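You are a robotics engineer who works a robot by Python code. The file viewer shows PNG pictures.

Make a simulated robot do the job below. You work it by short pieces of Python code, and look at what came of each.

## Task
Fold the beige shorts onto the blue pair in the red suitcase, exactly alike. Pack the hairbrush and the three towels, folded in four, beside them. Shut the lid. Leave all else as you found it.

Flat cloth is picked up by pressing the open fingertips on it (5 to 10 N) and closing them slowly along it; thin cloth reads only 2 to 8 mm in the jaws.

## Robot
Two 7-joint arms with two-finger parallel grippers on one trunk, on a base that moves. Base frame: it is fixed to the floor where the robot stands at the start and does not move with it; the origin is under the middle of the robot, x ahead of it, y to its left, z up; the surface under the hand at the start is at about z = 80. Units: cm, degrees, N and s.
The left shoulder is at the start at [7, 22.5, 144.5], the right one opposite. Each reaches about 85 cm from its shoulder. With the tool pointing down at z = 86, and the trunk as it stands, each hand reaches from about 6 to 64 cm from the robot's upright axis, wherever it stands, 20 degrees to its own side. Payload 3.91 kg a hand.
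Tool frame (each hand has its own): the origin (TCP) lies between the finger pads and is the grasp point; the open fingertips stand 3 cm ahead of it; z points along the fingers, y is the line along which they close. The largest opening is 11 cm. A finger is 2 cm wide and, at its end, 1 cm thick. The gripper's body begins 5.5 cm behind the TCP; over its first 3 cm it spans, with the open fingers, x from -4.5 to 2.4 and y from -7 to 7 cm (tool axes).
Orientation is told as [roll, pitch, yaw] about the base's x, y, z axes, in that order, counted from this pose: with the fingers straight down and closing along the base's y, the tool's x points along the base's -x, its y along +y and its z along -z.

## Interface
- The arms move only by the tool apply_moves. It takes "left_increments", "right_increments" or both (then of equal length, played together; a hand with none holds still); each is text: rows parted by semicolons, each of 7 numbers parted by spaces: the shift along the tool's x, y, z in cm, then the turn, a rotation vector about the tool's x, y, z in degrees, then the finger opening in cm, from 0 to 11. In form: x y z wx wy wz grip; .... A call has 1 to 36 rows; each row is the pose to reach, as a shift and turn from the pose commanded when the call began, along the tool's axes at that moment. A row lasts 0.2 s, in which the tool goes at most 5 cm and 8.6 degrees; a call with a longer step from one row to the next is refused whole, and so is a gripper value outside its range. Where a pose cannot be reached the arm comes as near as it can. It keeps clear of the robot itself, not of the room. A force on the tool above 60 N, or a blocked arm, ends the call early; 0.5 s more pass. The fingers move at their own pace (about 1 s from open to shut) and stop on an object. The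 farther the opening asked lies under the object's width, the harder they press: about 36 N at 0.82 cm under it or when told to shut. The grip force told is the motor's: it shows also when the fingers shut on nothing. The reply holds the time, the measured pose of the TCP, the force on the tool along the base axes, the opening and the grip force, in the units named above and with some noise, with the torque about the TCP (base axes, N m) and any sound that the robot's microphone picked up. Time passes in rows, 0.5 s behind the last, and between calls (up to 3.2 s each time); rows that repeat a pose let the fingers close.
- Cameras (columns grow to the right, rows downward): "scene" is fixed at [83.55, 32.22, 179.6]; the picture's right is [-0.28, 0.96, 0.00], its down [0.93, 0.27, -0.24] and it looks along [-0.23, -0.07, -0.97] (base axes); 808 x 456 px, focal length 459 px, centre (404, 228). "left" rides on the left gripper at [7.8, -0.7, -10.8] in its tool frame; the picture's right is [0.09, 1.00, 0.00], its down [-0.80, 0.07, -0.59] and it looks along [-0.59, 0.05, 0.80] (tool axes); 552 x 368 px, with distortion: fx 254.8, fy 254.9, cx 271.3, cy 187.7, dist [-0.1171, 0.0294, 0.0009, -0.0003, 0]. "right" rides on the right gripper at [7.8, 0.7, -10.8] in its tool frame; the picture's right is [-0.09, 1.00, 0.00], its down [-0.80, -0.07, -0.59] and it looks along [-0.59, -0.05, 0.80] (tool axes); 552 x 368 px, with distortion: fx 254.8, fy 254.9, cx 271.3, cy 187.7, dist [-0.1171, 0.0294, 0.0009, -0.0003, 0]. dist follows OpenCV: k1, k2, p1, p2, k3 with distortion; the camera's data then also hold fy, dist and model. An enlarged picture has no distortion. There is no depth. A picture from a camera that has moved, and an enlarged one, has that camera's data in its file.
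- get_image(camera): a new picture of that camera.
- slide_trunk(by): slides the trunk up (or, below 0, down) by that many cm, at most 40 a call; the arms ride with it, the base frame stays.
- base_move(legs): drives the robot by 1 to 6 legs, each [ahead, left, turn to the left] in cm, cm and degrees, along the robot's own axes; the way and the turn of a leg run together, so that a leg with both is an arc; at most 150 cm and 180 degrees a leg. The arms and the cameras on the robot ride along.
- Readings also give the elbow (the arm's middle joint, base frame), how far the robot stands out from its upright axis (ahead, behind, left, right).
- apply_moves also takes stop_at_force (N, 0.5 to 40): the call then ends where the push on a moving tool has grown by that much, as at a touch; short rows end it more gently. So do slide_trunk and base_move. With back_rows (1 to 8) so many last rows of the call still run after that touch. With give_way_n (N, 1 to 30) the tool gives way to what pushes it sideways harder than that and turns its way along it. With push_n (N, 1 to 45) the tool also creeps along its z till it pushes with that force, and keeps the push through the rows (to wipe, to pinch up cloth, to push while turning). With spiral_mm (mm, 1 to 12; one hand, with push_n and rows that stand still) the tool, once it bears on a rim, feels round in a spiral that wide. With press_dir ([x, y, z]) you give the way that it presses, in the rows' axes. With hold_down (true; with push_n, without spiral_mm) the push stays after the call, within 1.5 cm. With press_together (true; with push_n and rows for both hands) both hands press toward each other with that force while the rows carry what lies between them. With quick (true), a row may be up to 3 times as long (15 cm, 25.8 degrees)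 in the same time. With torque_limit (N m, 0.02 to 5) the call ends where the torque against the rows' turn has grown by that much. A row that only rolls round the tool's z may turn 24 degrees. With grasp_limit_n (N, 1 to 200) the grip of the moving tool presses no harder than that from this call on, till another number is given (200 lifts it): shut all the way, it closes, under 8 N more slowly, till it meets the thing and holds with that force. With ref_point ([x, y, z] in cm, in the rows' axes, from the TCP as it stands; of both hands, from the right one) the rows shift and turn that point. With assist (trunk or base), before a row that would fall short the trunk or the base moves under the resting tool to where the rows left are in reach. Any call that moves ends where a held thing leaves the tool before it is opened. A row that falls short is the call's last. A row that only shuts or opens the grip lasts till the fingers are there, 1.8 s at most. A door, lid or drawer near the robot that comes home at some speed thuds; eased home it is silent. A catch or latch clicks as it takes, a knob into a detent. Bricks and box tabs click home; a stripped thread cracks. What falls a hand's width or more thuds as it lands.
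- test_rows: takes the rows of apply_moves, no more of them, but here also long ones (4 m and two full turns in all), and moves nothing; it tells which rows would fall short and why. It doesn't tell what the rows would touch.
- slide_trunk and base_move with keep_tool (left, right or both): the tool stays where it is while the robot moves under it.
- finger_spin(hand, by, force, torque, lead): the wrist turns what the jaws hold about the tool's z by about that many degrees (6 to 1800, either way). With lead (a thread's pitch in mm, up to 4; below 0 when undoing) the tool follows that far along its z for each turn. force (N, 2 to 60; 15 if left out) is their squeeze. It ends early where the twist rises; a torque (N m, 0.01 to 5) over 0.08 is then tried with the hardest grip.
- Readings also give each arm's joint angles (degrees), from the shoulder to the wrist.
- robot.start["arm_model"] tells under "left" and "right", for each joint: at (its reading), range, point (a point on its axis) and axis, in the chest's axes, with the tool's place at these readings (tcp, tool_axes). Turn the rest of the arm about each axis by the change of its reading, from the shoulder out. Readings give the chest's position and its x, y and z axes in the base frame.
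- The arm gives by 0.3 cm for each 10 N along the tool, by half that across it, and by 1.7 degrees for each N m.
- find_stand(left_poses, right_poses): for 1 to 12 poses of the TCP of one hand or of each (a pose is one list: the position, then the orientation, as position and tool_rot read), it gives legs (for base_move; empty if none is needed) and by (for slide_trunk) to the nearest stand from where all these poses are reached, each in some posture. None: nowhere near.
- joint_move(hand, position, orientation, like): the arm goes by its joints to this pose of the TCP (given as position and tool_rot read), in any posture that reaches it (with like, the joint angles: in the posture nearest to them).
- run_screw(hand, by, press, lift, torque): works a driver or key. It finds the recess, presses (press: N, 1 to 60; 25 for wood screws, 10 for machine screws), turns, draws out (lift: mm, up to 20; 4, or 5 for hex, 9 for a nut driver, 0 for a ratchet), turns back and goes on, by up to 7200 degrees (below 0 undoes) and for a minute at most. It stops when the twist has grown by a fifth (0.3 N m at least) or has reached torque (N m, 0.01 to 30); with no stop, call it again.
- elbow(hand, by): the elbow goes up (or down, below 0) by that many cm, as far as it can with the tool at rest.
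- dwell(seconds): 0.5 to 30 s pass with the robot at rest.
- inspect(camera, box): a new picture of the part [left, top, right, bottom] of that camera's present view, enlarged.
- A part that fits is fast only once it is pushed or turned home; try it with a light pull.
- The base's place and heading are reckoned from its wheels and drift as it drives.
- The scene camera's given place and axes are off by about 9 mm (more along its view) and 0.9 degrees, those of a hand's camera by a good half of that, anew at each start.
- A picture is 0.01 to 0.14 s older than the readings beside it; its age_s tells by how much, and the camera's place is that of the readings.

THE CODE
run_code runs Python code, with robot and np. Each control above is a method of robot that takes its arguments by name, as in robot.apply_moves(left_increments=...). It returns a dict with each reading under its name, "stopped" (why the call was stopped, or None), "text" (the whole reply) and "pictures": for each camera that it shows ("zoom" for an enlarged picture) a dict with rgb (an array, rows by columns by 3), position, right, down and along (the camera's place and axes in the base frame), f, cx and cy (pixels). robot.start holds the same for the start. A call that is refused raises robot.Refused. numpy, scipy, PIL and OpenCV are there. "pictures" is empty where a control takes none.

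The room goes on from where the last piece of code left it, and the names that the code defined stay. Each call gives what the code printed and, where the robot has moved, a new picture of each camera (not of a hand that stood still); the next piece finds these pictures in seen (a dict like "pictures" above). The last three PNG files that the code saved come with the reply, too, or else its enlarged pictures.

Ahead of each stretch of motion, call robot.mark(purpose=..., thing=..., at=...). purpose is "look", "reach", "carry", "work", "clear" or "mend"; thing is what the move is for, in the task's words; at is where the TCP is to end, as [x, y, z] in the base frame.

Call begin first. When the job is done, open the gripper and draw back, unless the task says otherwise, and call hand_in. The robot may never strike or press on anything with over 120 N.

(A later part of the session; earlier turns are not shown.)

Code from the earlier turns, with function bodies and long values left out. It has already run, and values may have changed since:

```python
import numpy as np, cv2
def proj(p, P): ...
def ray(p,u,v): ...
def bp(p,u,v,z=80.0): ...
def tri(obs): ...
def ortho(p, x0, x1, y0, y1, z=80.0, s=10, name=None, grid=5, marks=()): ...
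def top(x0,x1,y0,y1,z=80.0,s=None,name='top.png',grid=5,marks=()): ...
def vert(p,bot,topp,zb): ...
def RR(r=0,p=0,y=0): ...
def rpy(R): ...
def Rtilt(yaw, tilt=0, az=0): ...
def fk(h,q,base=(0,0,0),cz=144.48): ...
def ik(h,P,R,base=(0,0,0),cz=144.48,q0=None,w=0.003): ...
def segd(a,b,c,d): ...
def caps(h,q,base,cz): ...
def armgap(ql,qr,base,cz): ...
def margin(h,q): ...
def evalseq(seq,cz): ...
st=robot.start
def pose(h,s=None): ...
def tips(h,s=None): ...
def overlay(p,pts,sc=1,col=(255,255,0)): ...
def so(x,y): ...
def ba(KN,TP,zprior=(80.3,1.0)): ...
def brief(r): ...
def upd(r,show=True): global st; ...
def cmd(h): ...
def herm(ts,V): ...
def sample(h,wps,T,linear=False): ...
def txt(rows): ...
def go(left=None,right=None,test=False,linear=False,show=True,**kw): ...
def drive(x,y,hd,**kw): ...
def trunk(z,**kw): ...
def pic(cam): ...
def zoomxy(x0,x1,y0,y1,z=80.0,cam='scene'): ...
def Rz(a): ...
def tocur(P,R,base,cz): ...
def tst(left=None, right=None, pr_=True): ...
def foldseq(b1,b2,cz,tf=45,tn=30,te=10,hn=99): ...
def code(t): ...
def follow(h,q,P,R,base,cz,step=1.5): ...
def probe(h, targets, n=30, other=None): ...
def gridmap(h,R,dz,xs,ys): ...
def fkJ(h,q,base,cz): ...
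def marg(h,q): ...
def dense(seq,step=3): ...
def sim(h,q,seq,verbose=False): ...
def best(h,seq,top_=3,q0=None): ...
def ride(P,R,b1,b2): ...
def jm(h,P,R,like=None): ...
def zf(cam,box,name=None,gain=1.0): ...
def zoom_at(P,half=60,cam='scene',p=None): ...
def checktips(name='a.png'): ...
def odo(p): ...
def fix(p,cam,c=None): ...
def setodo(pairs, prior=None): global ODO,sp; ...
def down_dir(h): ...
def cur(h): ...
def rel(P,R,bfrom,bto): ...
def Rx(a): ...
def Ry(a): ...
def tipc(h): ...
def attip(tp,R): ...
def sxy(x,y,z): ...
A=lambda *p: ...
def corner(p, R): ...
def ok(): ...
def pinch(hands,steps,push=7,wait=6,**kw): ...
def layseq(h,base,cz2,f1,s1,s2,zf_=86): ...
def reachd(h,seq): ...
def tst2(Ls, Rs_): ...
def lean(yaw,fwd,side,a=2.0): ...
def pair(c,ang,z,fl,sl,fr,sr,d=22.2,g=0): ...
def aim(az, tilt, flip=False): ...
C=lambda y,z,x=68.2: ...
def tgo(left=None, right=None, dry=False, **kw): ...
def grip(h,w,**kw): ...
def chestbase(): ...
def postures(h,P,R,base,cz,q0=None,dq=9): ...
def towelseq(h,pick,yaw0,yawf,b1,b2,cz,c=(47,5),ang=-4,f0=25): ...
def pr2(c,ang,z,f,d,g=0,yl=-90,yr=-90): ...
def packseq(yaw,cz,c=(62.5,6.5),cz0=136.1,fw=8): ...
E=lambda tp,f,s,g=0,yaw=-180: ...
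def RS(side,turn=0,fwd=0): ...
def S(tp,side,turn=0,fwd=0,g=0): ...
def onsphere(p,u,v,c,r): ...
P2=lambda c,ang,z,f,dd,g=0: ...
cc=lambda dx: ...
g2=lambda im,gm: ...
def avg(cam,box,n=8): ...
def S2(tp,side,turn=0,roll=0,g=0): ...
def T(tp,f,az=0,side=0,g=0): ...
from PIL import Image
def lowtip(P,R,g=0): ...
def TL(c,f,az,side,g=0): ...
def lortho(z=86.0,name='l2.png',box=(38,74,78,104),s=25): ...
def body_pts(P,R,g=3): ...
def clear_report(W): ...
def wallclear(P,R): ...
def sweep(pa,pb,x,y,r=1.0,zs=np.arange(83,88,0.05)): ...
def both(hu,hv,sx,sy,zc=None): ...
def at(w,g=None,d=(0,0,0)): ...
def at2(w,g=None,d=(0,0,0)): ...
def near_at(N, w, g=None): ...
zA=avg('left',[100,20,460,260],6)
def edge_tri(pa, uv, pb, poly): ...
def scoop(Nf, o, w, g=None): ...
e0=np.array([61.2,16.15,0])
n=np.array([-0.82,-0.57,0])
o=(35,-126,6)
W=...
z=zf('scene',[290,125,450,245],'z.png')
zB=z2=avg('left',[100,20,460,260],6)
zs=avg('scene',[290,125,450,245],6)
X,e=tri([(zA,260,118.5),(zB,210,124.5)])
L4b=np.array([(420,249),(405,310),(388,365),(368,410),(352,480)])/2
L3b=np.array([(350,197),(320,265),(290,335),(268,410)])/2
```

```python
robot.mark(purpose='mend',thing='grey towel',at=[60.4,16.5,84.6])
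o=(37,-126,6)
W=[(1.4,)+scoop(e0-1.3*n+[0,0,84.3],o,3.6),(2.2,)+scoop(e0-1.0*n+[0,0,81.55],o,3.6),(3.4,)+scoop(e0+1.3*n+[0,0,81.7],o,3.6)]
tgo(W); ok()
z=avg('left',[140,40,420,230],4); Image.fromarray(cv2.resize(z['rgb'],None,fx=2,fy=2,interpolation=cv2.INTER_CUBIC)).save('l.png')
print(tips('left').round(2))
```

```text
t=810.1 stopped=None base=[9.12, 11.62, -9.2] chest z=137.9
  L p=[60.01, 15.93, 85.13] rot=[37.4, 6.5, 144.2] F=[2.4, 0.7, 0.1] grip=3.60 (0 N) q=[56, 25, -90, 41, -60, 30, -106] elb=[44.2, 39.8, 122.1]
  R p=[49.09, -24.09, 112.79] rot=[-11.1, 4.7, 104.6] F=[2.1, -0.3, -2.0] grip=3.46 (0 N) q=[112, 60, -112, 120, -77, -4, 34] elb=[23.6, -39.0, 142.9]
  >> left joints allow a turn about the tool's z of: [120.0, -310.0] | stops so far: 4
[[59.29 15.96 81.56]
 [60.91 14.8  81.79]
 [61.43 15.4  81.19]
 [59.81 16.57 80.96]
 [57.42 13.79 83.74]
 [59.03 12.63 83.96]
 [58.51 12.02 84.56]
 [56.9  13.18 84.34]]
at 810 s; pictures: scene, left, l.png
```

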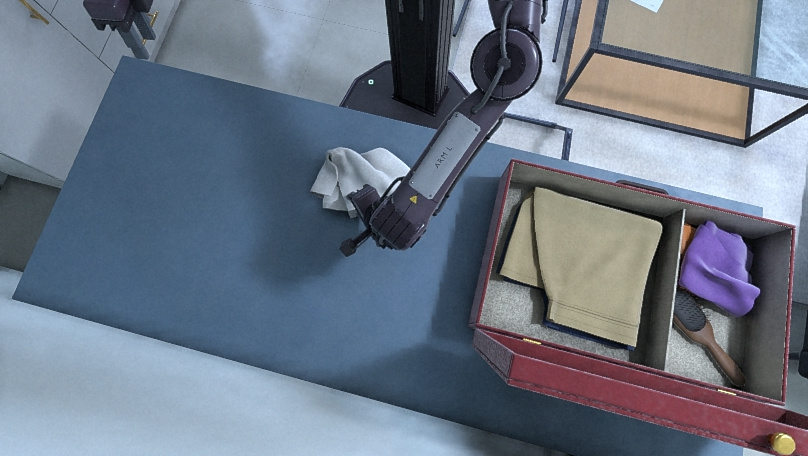

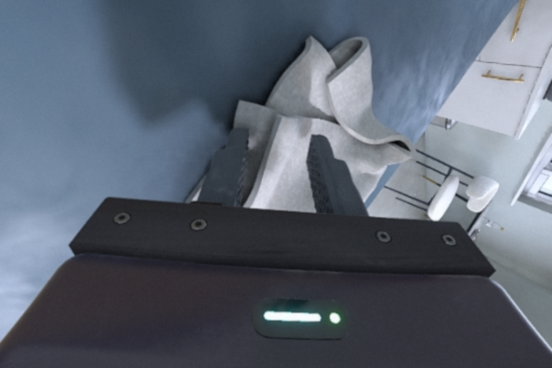

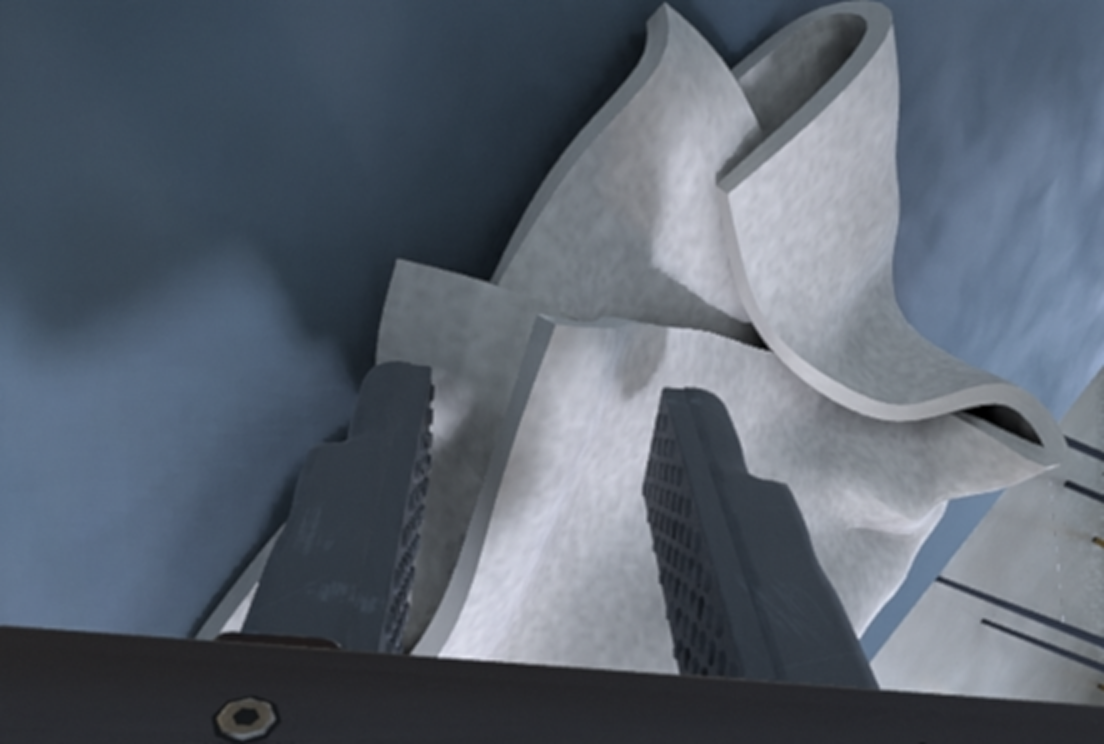

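```python
zC=avg('left',[140,40,420,230],4); P,R=pose('left')
for nm,uv in (('L4 corner',(552,322)),('L4 edge',(500,480)),('L4 edge2',(470,580)),('L3 corner',(398,260))):
    for z_ in ((81.5,82,82.5,83,83.5) if 'L4' in nm else (80.5,81,81.5)):
        X=bp(zC,uv[0]/2,uv[1]/2,z_); print(nm,z_,X.round(2),'tool',((X-P)@R).round(2))
zs=avg('scene',[290,125,450,245],4); Image.fromarray(zs['rgb']).save('z.png')
```

```text
L4 corner 81.5 [59.93 12.67 81.5 ] tool [ 1.42 -0.18  4.67]
L4 corner 82 [60.32 12.9  82.  ] tool [ 1.65 -0.22  4.04]
L4 corner 82.5 [60.7  13.13 82.5 ] tool [ 1.89 -0.26  3.41]
L4 corner 83 [61.09 13.36 83.  ] tool [ 2.13 -0.3   2.78]
L4 corner 83.5 [61.48 13.59 83.5 ] tool [ 2.36 -0.33  2.15]
L4 edge 81.5 [58.34 15.14 81.5 ] tool [-1.3  -0.84  3.77]
L4 edge 82 [58.79 15.27 82.  ] tool [-0.96 -0.85  3.18]
L4 edge 82.5 [59.24 15.4  82.5 ] tool [-0.61 -0.87  2.58]
L4 edge 83 [59.69 15.53 83.  ] tool [-0.27 -0.88  1.99]
L4 edge 83.5 [60.14 15.66 83.5 ] tool [ 0.08 -0.89  1.4 ]
L4 edge2 81.5 [57.18 16.8  81.5 ] tool [-3.2  -1.24  3.19]
L4 edge2 82 [57.68 16.87 82.  ] tool [-2.78 -1.24  2.62]
L4 edge2 82.5 [58.18 16.93 82.5 ] tool [-2.36 -1.24  2.05]
L4 edge2 83 [58.67 16.99 83.  ] tool [-1.94 -1.23  1.48]
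L4 edge2 83.5 [59.17 17.06 83.5 ] tool [-1.52 -1.23  0.91]
L3 corner 80.5 [62.28 14.   80.5 ] tool [ 2.43 -2.8   4.07]
L3 corner 81 [62.55 14.16 81.  ] tool [ 2.61 -2.74  3.51]
L3 corner 81.5 [62.82 14.32 81.5 ] tool [ 2.79 -2.68  2.95]
at 810 s; pictures: z.png
```

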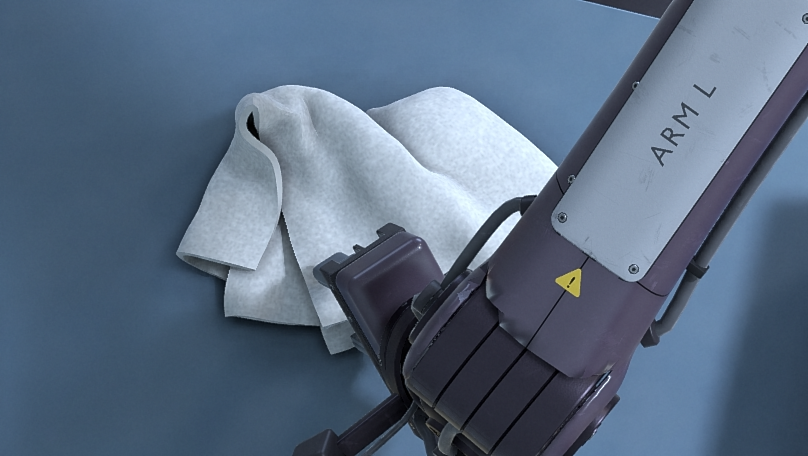

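```python
N1=e0+2.6*n+[0,0,81.95]
W=[(0.9,)+scoop(N1,o,3.6),(2.3,)+scoop(N1+0.3*n+[0,0,0.1],o,0.5),(2.6,)+scoop(N1+0.3*n+[0,0,0.1],o,0.3,0),(3.2,)+scoop(N1+0.3*n+[0,0,0.1],o,0.3,0),(4.2,)+scoop(N1+0.6*n+[0,0,4.5],(30,-126,6),0.3,0)]
tgo(W,linear=True,grasp_limit_n=36); ok()
z=avg('left',[100,20,460,260],4); Image.fromarray(cv2.resize(z['rgb'],None,fx=2,fy=2,interpolation=cv2.INTER_CUBIC)).save('l.png')
```

```text
t=820.0 stopped=None base=[9.12, 11.62, -9.2] chest z=137.9
  L p=[59.13, 15.66, 89.14] rot=[30.4, 6.3, 143.9] F=[1.3, -0.2, -2.6] grip=0.65 (15 N) q=[57, 36, -84, 64, -61, 15, -96] elb=[43.2, 45.0, 123.8]
  R p=[49.07, -24.08, 112.8] rot=[-11.1, 4.7, 104.6] F=[2.7, 0.6, -2.3] grip=3.46 (0 N) q=[112, 60, -112, 120, -77, -4, 34] elb=[23.6, -39.0, 142.9]
  >> left joints allow a turn about the tool's z of: [120.0, -280.0] | stops so far: 4
at 820 s; pictures: scene, left, l.png
```

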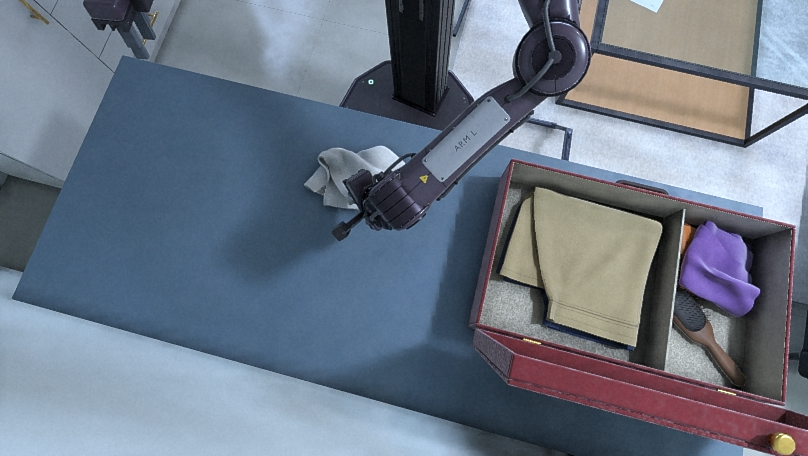

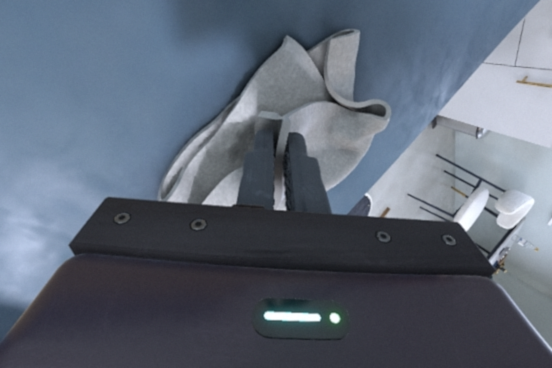

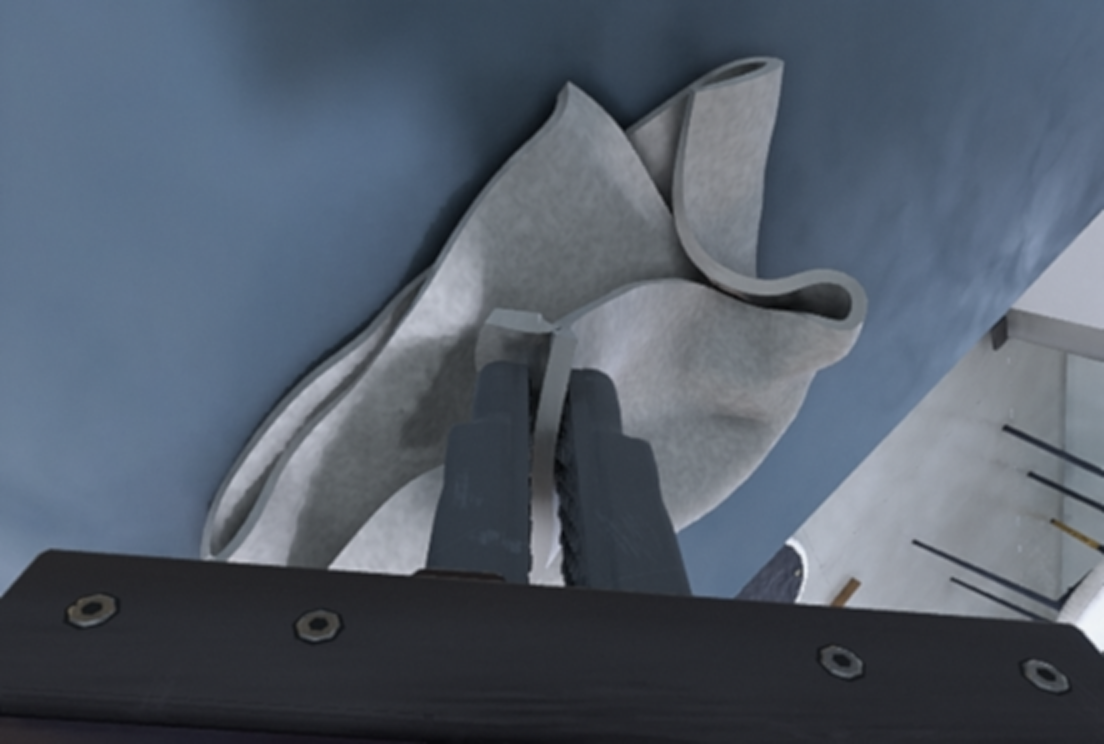

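```python
zs=avg('scene',[285,130,405,230],6); Image.fromarray(cv2.resize(zs['rgb'],None,fx=1.4,fy=1.4,interpolation=cv2.INTER_CUBIC)).save('z.png')
zA=avg('left',[200,0,420,170],6); Image.fromarray(cv2.resize(zA['rgb'],None,fx=2,fy=2,interpolation=cv2.INTER_CUBIC)).save('l.png')
ortho(zs,44,68,-6,20,81,40,'top.png',2,())
```

```text
at 820 s; pictures: z.png, l.png, top.png
```

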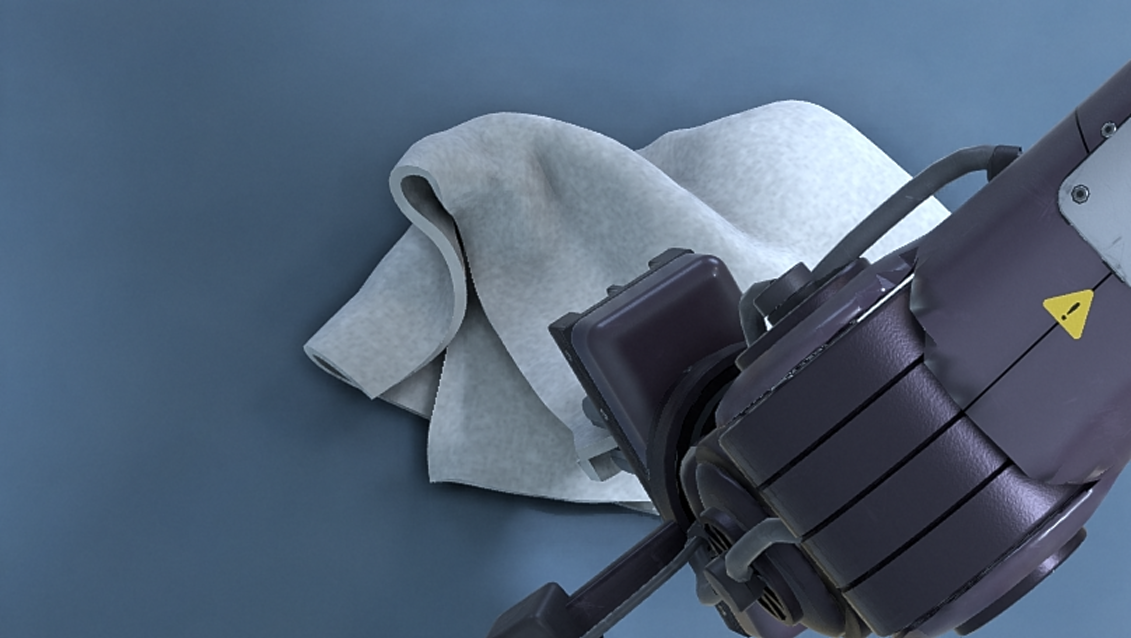

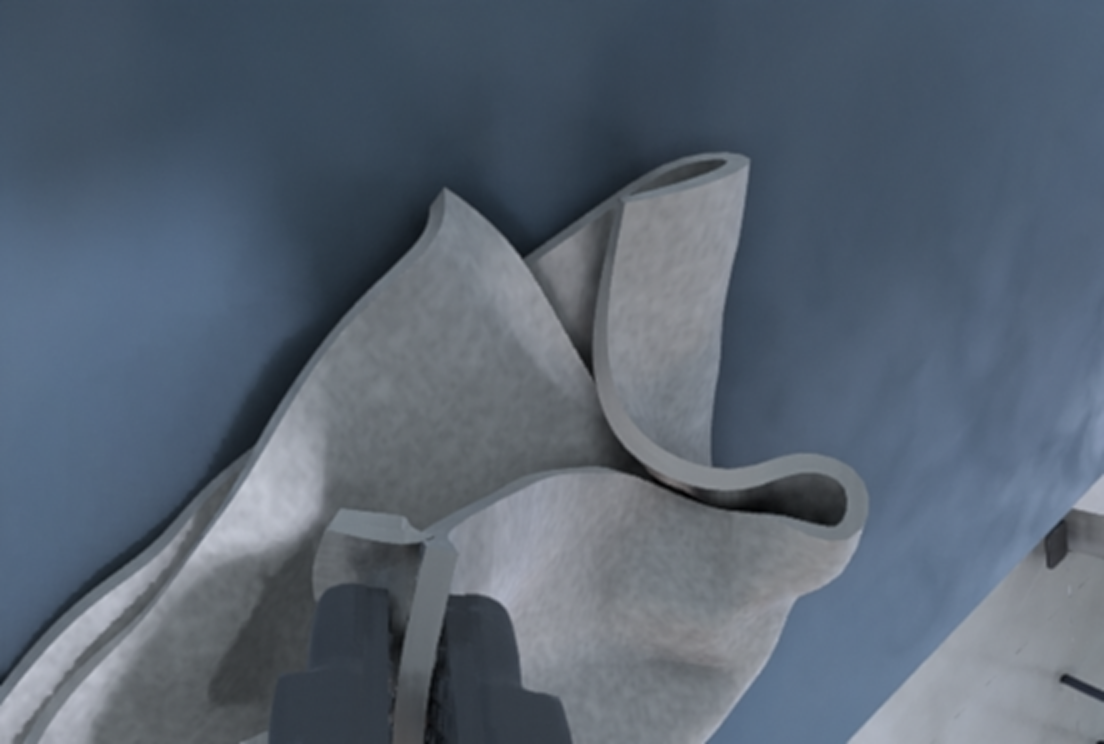

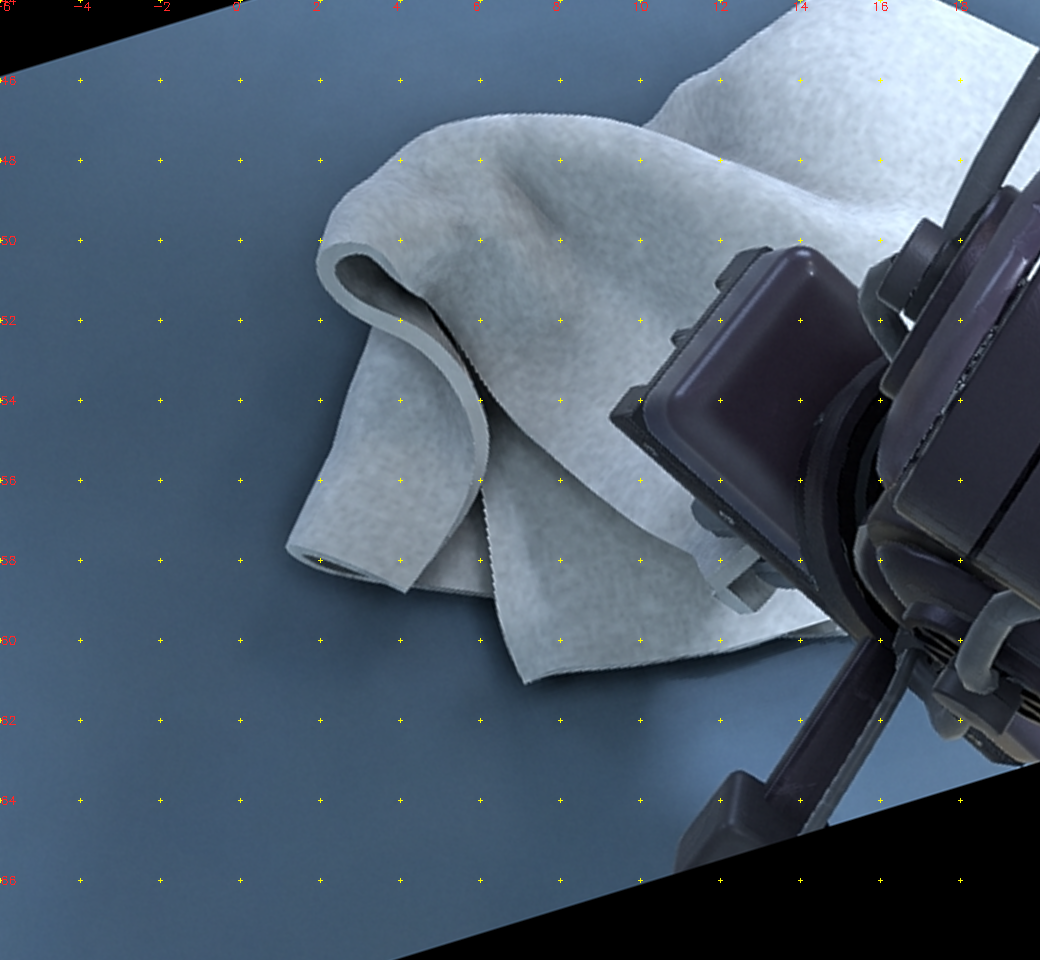

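```python
W=[T([54,-10,98],0,182,-15,3.4),T([58.6,2.5,87.5],0,174,-20,3.4)]
seq=[cur('right')[:2]+(chestbase(),138.0)]+[(w[0],w[1],chestbase(),138.0) for w in W+[T([58.6,6.5,81.3],0,174,-20),T([58.3,-0.5,80.3],0,170,-5)]]
w,Q=sim('right',np.array(st['right_joint angles']),seq,True); print(w)
assert w[0]>5
robot.mark(purpose='reach',thing='grey towel',at=[58.3,-0.7,83.3])
tgo(None,[(1.4,)+W[0],(2.8,)+W[1]]); ok()
zB=avg('right',[130,40,430,240],6); Image.fromarray(cv2.resize(zB['rgb'],None,fx=2,fy=2,interpolation=cv2.INTER_CUBIC)).save('r.png')
ortho(zB,48,66,-5,13,81.3,50,'top.png',1,())
```

```text
[ 49.1 -24.1 112.8] [ 110.   60. -112.  119.  -75.   -4.   34.] 9 j5 elb [ 23. -43. 143.]
     [ 54.  -10.8 100.9] [  89.   35. -110.   93.  -58.    8.   47.] 26 j5 elb [ 34. -36. 137.]
     [58.5  1.5 90.3] [  73.   12. -110.   66.  -46.    7.   52.] 30 torso elb [ 39. -25. 129.]
     [58.5  5.5 84.1] [  65.   -0. -113.   48.  -42.    9.   50.] 16 torso elb [ 38. -18. 125.]
     [58.3 -0.8 83.3] [  67.   -2. -117.   46.  -52.    4.   55.] 15 torso elb [ 39. -18. 126.]
(9.5, 'j5', '0/20')
t=823.7 stopped=None base=[9.12, 11.62, -9.2] chest z=137.9
  L p=[59.16, 15.63, 89.07] rot=[30.5, 6.3, 143.9] F=[1.7, -1.2, -1.0] grip=0.65 (14 N) q=[57, 36, -84, 64, -60, 15, -96] elb=[43.2, 45.0, 123.8]
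  R p=[58.35, 1.38, 90.14] rot=[0.1, -19.8, 84.4] F=[2.1, 0.4, -1.6] grip=3.46 (0 N) q=[74, 14, -110, 69, -48, 5, 52] elb=[39.2, -21.6, 128.7]
  >> right joints allow a turn about the tool's z of: [190.0, -250.0] | stops so far: 4
at 824 s; pictures: scene, right, r.png, top.png
```

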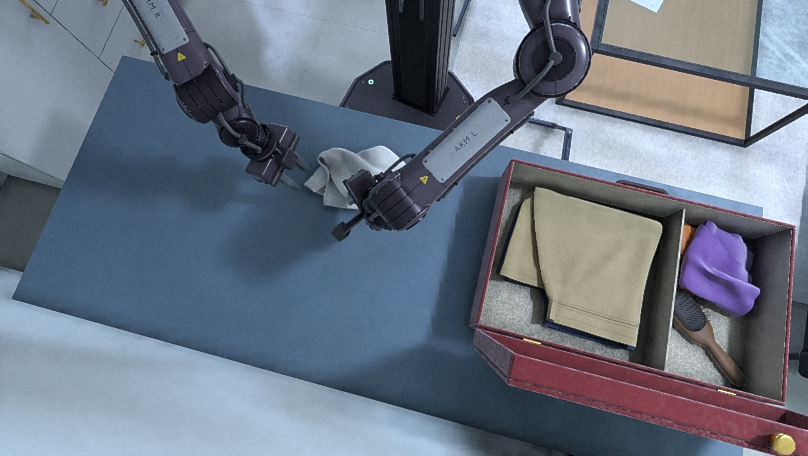

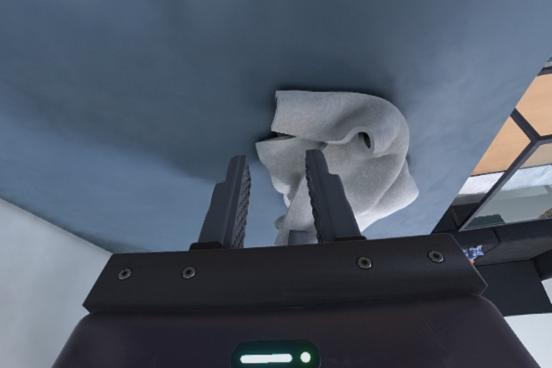

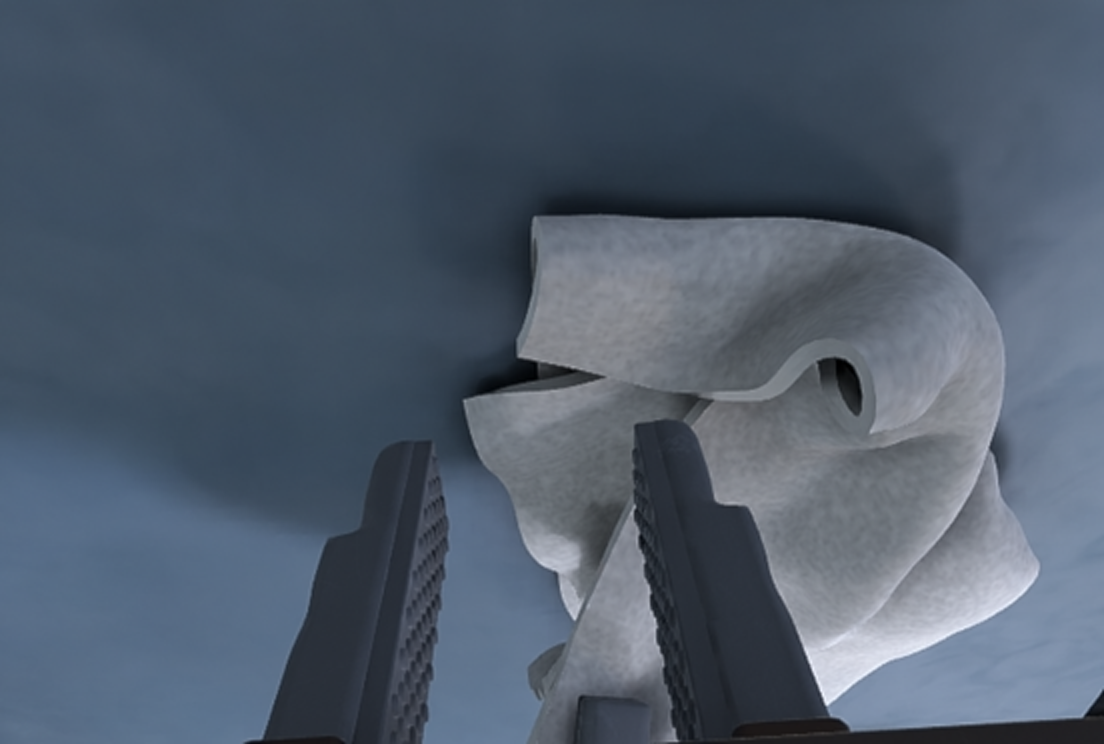

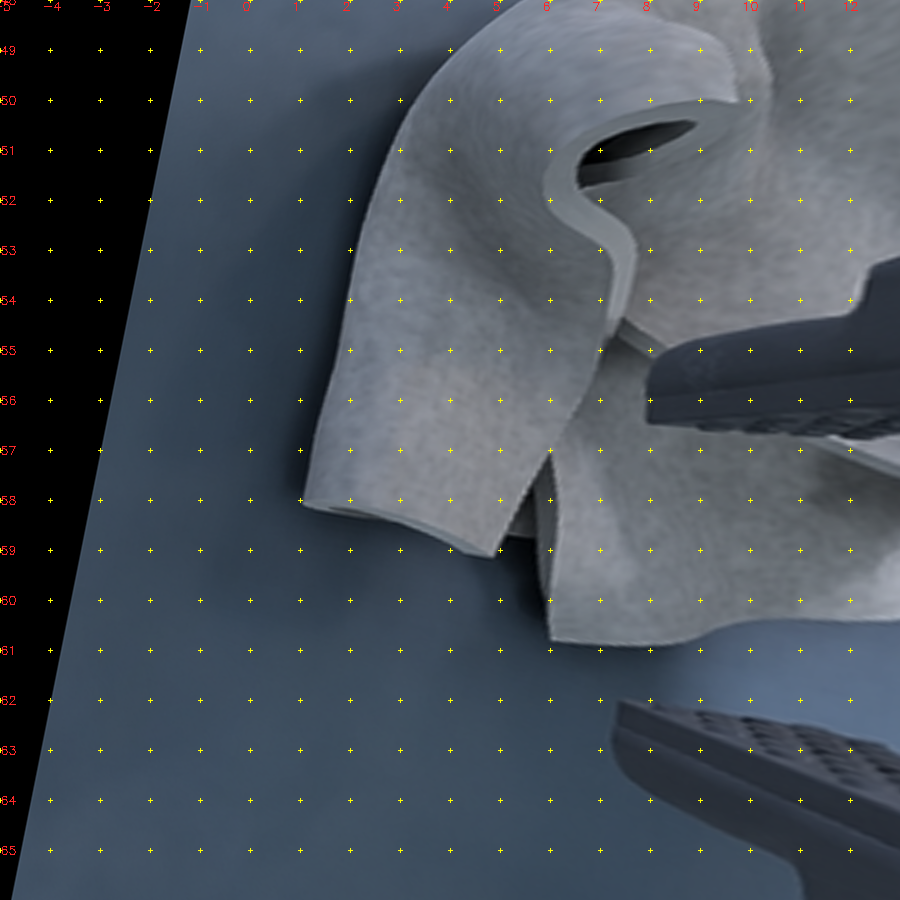

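```python
for n_,a,b in (('L1',(622,200),(520,354)),('L2',(445,188),(464,399)),('roll',(748,158),(537,222))):
    X,e=tri([(zA,a[0]/2,a[1]/2),(zB,b[0]/2,b[1]/2)]); print(n_,X.round(2),np.round(e,2))
Eb=np.array([(520,354),(600,375),(660,390),(720,397),(760,392),(800,355)])/2
for uv in ((612,260),(605,320),(612,390)): print('flap edge',edge_tri(zA,(uv[0]/2,uv[1]/2),zB,Eb))
Lb=np.array([(464,399),(520,393),(570,385),(605,377)])/2
for uv in ((490,225),(530,270)): print('L2 tail edge',edge_tri(zA,(uv[0]/2,uv[1]/2),zB,Lb))
Lc=np.array([(464,399),(478,450),(500,480),(515,520),(530,560),(560,575)])/2
for uv in ((425,235),(370,290),(310,365)): print('L2 long edge',edge_tri(zA,(uv[0]/2,uv[1]/2),zB,Lc))
```

```text
L1 [59.14  4.59 81.44] [0.13 0.13]
L2 [61.13  7.17 80.1 ] [0.1 0.1]
roll [57.99  1.28 81.24] [0.04 0.04]
flap edge (array([58.42,  5.14, 81.34]), np.float64(0.0))
flap edge (array([57.5 ,  5.73, 81.3 ]), np.float64(0.0))
flap edge (array([56.26,  6.27, 81.49]), np.float64(0.01))
L2 tail edge (array([60.3 ,  6.83, 80.54]), np.float64(0.01))
L2 tail edge (array([59.21,  6.59, 80.84]), np.float64(0.01))
L2 long edge (array([61.  ,  8.13, 80.51]), np.float64(0.0))
L2 long edge (array([60.91,  9.57, 80.46]), np.float64(0.01))
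L2 long edge (array([60.65, 11.34, 80.5 ]), np.float64(0.0))
at 824 s; pictures: none, as the robot has not moved
```

```python
def inner_at(C,o,w,g=None):
    # C: lower (-y) corner of the robot-side finger's inner tip edge, right hand
    R=T([0,0,0],*o)[1]; xh=R[:,0]*np.sign(R[1,0]); yh=R[:,1]*np.sign(R[0,1])
    return T(np.array(C,float)+xh+yh*w/2,*o,w if g is None else g)
o=(0,170,-18)
W=[(1.0,)+inner_at([59.0,5.7,83],o,3.4),(1.8,)+inner_at([59.0,5.7,80.65],o,3.4),(4.2,)+inner_at([57.0,-3.2,80.65],o,3.4),(5.0,)+inner_at([56.5,-3.5,84],(0,170,-10),3.4)]
robot.mark(purpose='work',thing='grey towel',at=[round(float(v),1) for v in W[2][1]])
tgo(None,W); ok()
zB=avg('right',[130,40,430,240],4); Image.fromarray(cv2.resize(zB['rgb'],None,fx=2,fy=2,interpolation=cv2.INTER_CUBIC)).save('r.png')
l=pic('left'); ortho(l,46,66,-8,14,80.5,40,'top.png',1,())
```

```text
t=829.2 stopped=None base=[9.12, 11.62, -9.2] chest z=137.9
  L p=[59.16, 15.62, 89.07] rot=[30.5, 6.3, 143.9] F=[1.7, -1.9, -0.9] grip=0.65 (14 N) q=[57, 36, -84, 64, -61, 15, -96] elb=[43.2, 45.0, 123.8]
  R p=[58.11, -3.43, 87.05] rot=[0.1, -9.5, 80.3] F=[2.6, -0.4, -1.8] grip=3.46 (0 N) q=[73, 13, -113, 64, -53, 0, 54] elb=[39.3, -20.9, 128.0]
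  >> right joints allow a turn about the tool's z of: [230.0, -250.0] | stops so far: 4
at 829 s; pictures: scene, right, r.png, top.png
```

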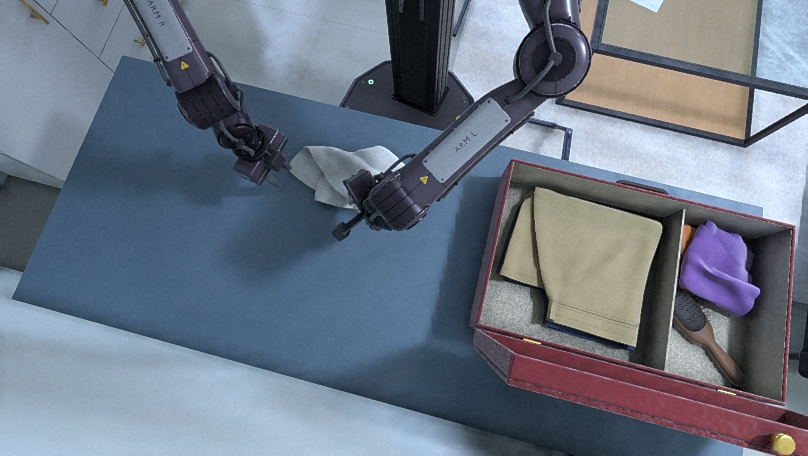

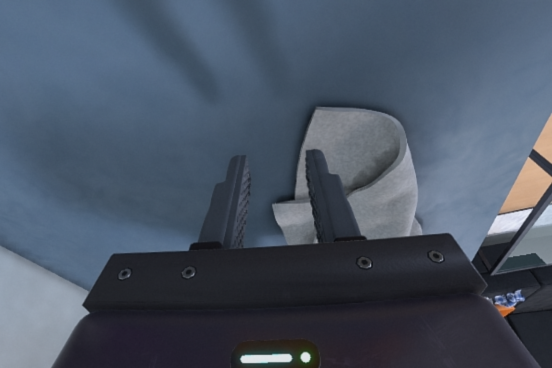

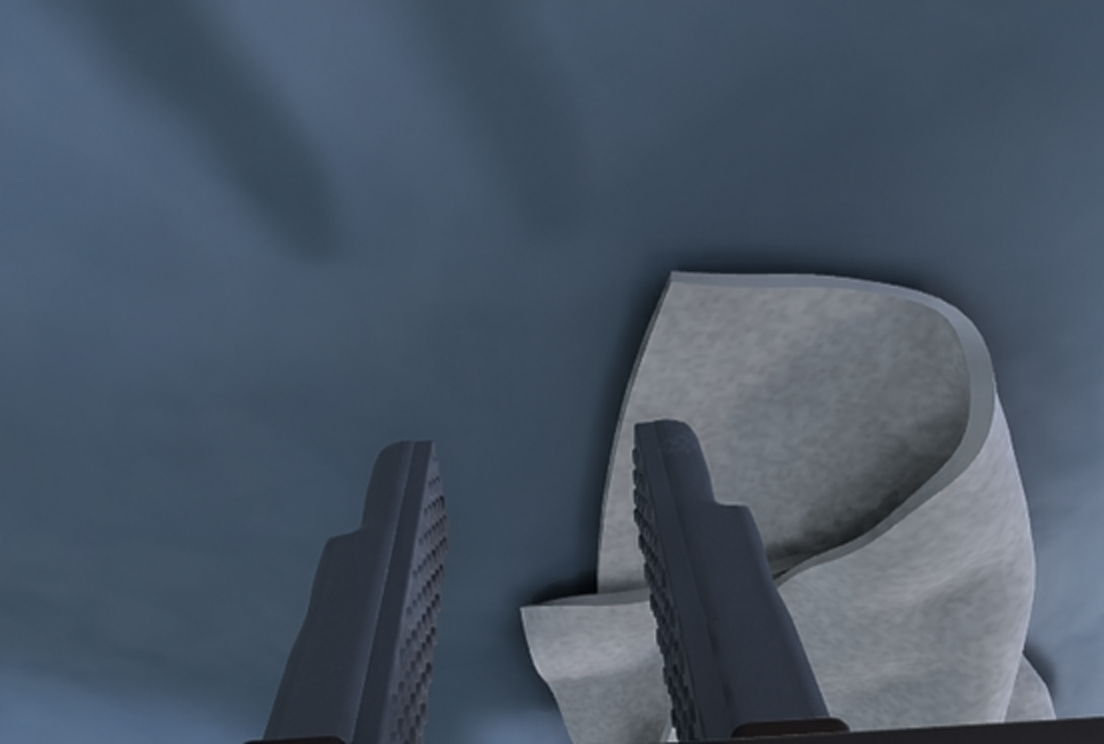

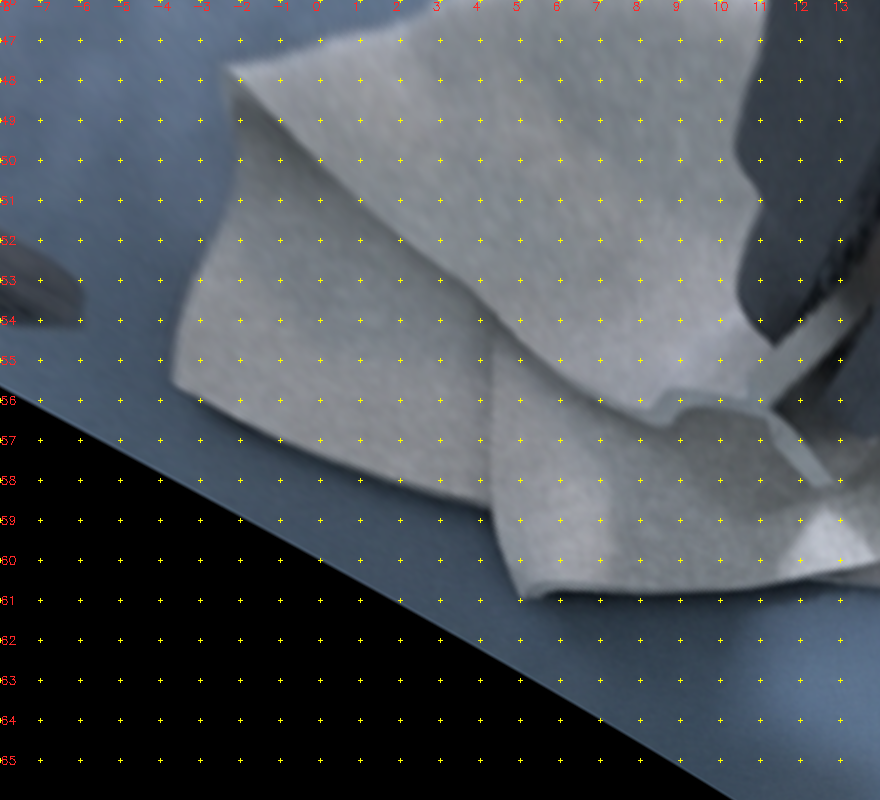

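```python
print(bp(zB,671/2,272/2,80.35).round(2),bp(zB,625/2,400/2,80.35).round(2),bp(zB,800/2,277/2,80.6).round(2))
c=np.array([55.35,-1.9,0])
robot.mark(purpose='reach',thing='grey towel',at=[55.35,-1.9,83])
tgo(None,[(0.8,)+T(c+[0.3,-0.2,82.8],0,157,-2,3.6),(1.6,)+T(c+[0,0,80.7],0,154,0,3.6)]); ok()
pinch(['right'],[3.2,2.8,2.4,2.0,1.6,1.2,0.8,0.4,0,0,0,0],push=6,wait=6,grasp_limit_n=200)
z=avg('right',[150,60,400,230],3); Image.fromarray(cv2.resize(z['rgb'],None,fx=1.5,fy=1.5,interpolation=cv2.INTER_CUBIC)).save('r.png')
```

```text
[55.05 -4.33 80.35] [56.44 -1.55 80.35] [52.64 -3.7  80.6 ]
t=831.3 stopped=None base=[9.12, 11.62, -9.2] chest z=137.9
  L p=[59.18, 15.67, 89.06] rot=[30.5, 6.3, 143.9] F=[1.7, -2.1, -1.0] grip=0.65 (15 N) q=[57, 36, -84, 64, -61, 15, -96] elb=[43.2, 45.0, 123.8]
  R p=[55.13, -2.08, 83.63] rot=[0.1, 0.4, 64.1] F=[1.7, -2.6, -2.4] grip=3.46 (0 N) q=[68, 5, -113, 58, -59, -8, 73] elb=[39.3, -16.9, 125.4]
  >> right joints allow a turn about the tool's z of: [240.0, -260.0] | stops so far: 4
t=840.2 stopped=None base=[9.12, 11.62, -9.2] chest z=137.9
  L p=[59.11, 15.63, 89.11] rot=[30.5, 6.3, 143.9] F=[1.9, -2.2, -0.9] grip=0.65 (14 N) q=[57, 36, -84, 64, -61, 15, -96] elb=[43.2, 44.9, 123.8]
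  R p=[55.15, -1.94, 83.34] rot=[-0.1, 0.2, 64.3] F=[0.9, -1.6, 5.5] grip=0.50 (9 N) q=[67, 5, -112, 57, -59, -8, 72] elb=[39.2, -16.6, 125.1]
  >> right joints allow a turn about the tool's z of: [230.0, -260.0] | stops so far: 4
at 840 s; pictures: scene, right, r.png
```

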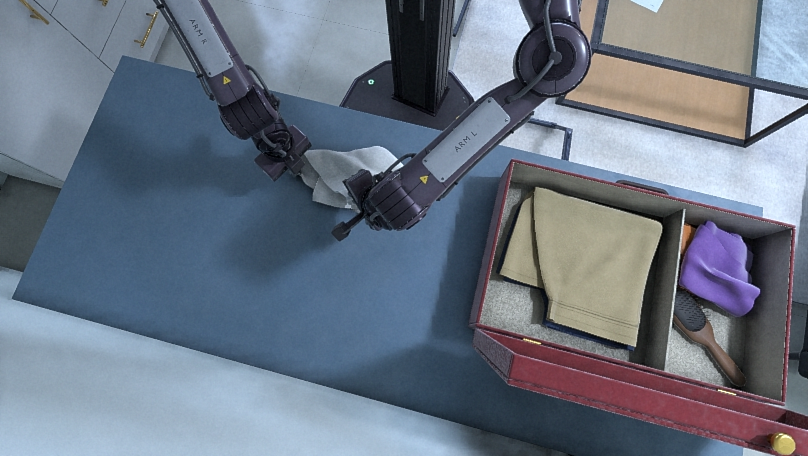

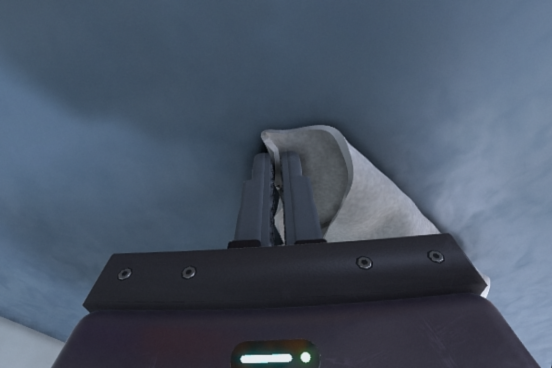

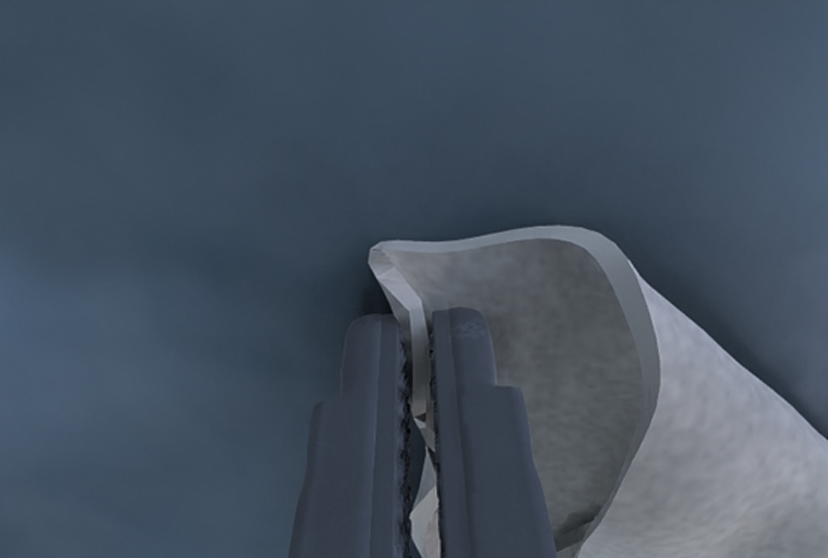

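```python
WL=[(1.2,)+T([53.5,20,86],25,-120,6,0),(1.4,)+T([53.5,20,86],25,-120,6,4),(2.2,)+T([53.5,20.3,86.3],25,-120,6,4),(3.2,)+T([55,20,93],12,-95,0,4),(6.0,)+T([60,9,88],0,-2,-15,3.2)]
WR=[(1.2,)+T([55.2,-3,82.5],0,160,-10,0),(2.6,)+T([55.2,-5.5,83],0,168,-25,0),(6.0,)+T([55.2,-5.5,83],0,168,-25,0)]
seq=[cur('left')[:2]+(chestbase(),138.0)]+[(w[1],w[2],chestbase(),138.0) for w in WL]
w,Q=sim('left',np.array(st['left_joint angles']),seq,True); print(w)
robot.mark(purpose='reach',thing='grey towel',at=[60,7,83])
tgo(WL,WR); ok()
zA=avg('left',[130,20,430,230],4); Image.fromarray(cv2.resize(zA['rgb'],None,fx=2,fy=2,interpolation=cv2.INTER_CUBIC)).save('l.png')
ortho(zA,48,68,-6,16,80.5,45,'top.png',1,())
```

```text
[59.2 15.6 89.1] [ 58.  36. -85.  64. -62.  14. -96.] 22 j5 elb [ 43.  41. 125.]
     [53.9 21.2 88.7] [ 50.  53. -82.  85. -55.   4. -88.] 29 j5 elb [ 38.  49. 126.]
     [53.9 21.2 88.7] [ 50.  53. -82.  85. -55.   4. -88.] 29 j5 elb [ 38.  49. 126.]
     [53.9 21.5 89. ] [ 50.  53. -82.  86. -56.   4. -87.] 28 j5 elb [ 37.  49. 126.]
     [55.1 20.6 95.9] [ 56.  53. -77.  98. -69. -12. -48.] 15 j5 elb [ 39.  49. 128.]
     [60.   9.8 90.9] [ 49.  29. -66.  73. -69. -21.  35.] 15 j5 elb [ 42.  38. 121.]
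(14.1, 'j5', '15/21')
t=847.3 stopped=None base=[9.12, 11.62, -9.2] chest z=137.9
  L p=[60.06, 9.8, 90.92] rot=[0.1, -15.3, -91.9] F=[1.0, 0.1, -0.2] grip=3.35 (0 N) q=[48, 28, -64, 73, -68, -22, 35] elb=[41.9, 42.0, 119.8]
  R p=[54.98, -6.87, 85.22] rot=[0.1, -25.0, 77.7] F=[2.2, -0.7, -2.4] grip=0.36 (4 N) q=[67, 30, -111, 75, -37, 4, 47] elb=[34.4, -28.8, 126.5]
  >> left joints allow a turn about the tool's z of: [250.0, -190.0] | right joints allow a turn about the tool's z of: [210.0, -240.0] | stops so far: 4
at 847 s; pictures: scene, right, left, l.png, top.png
```

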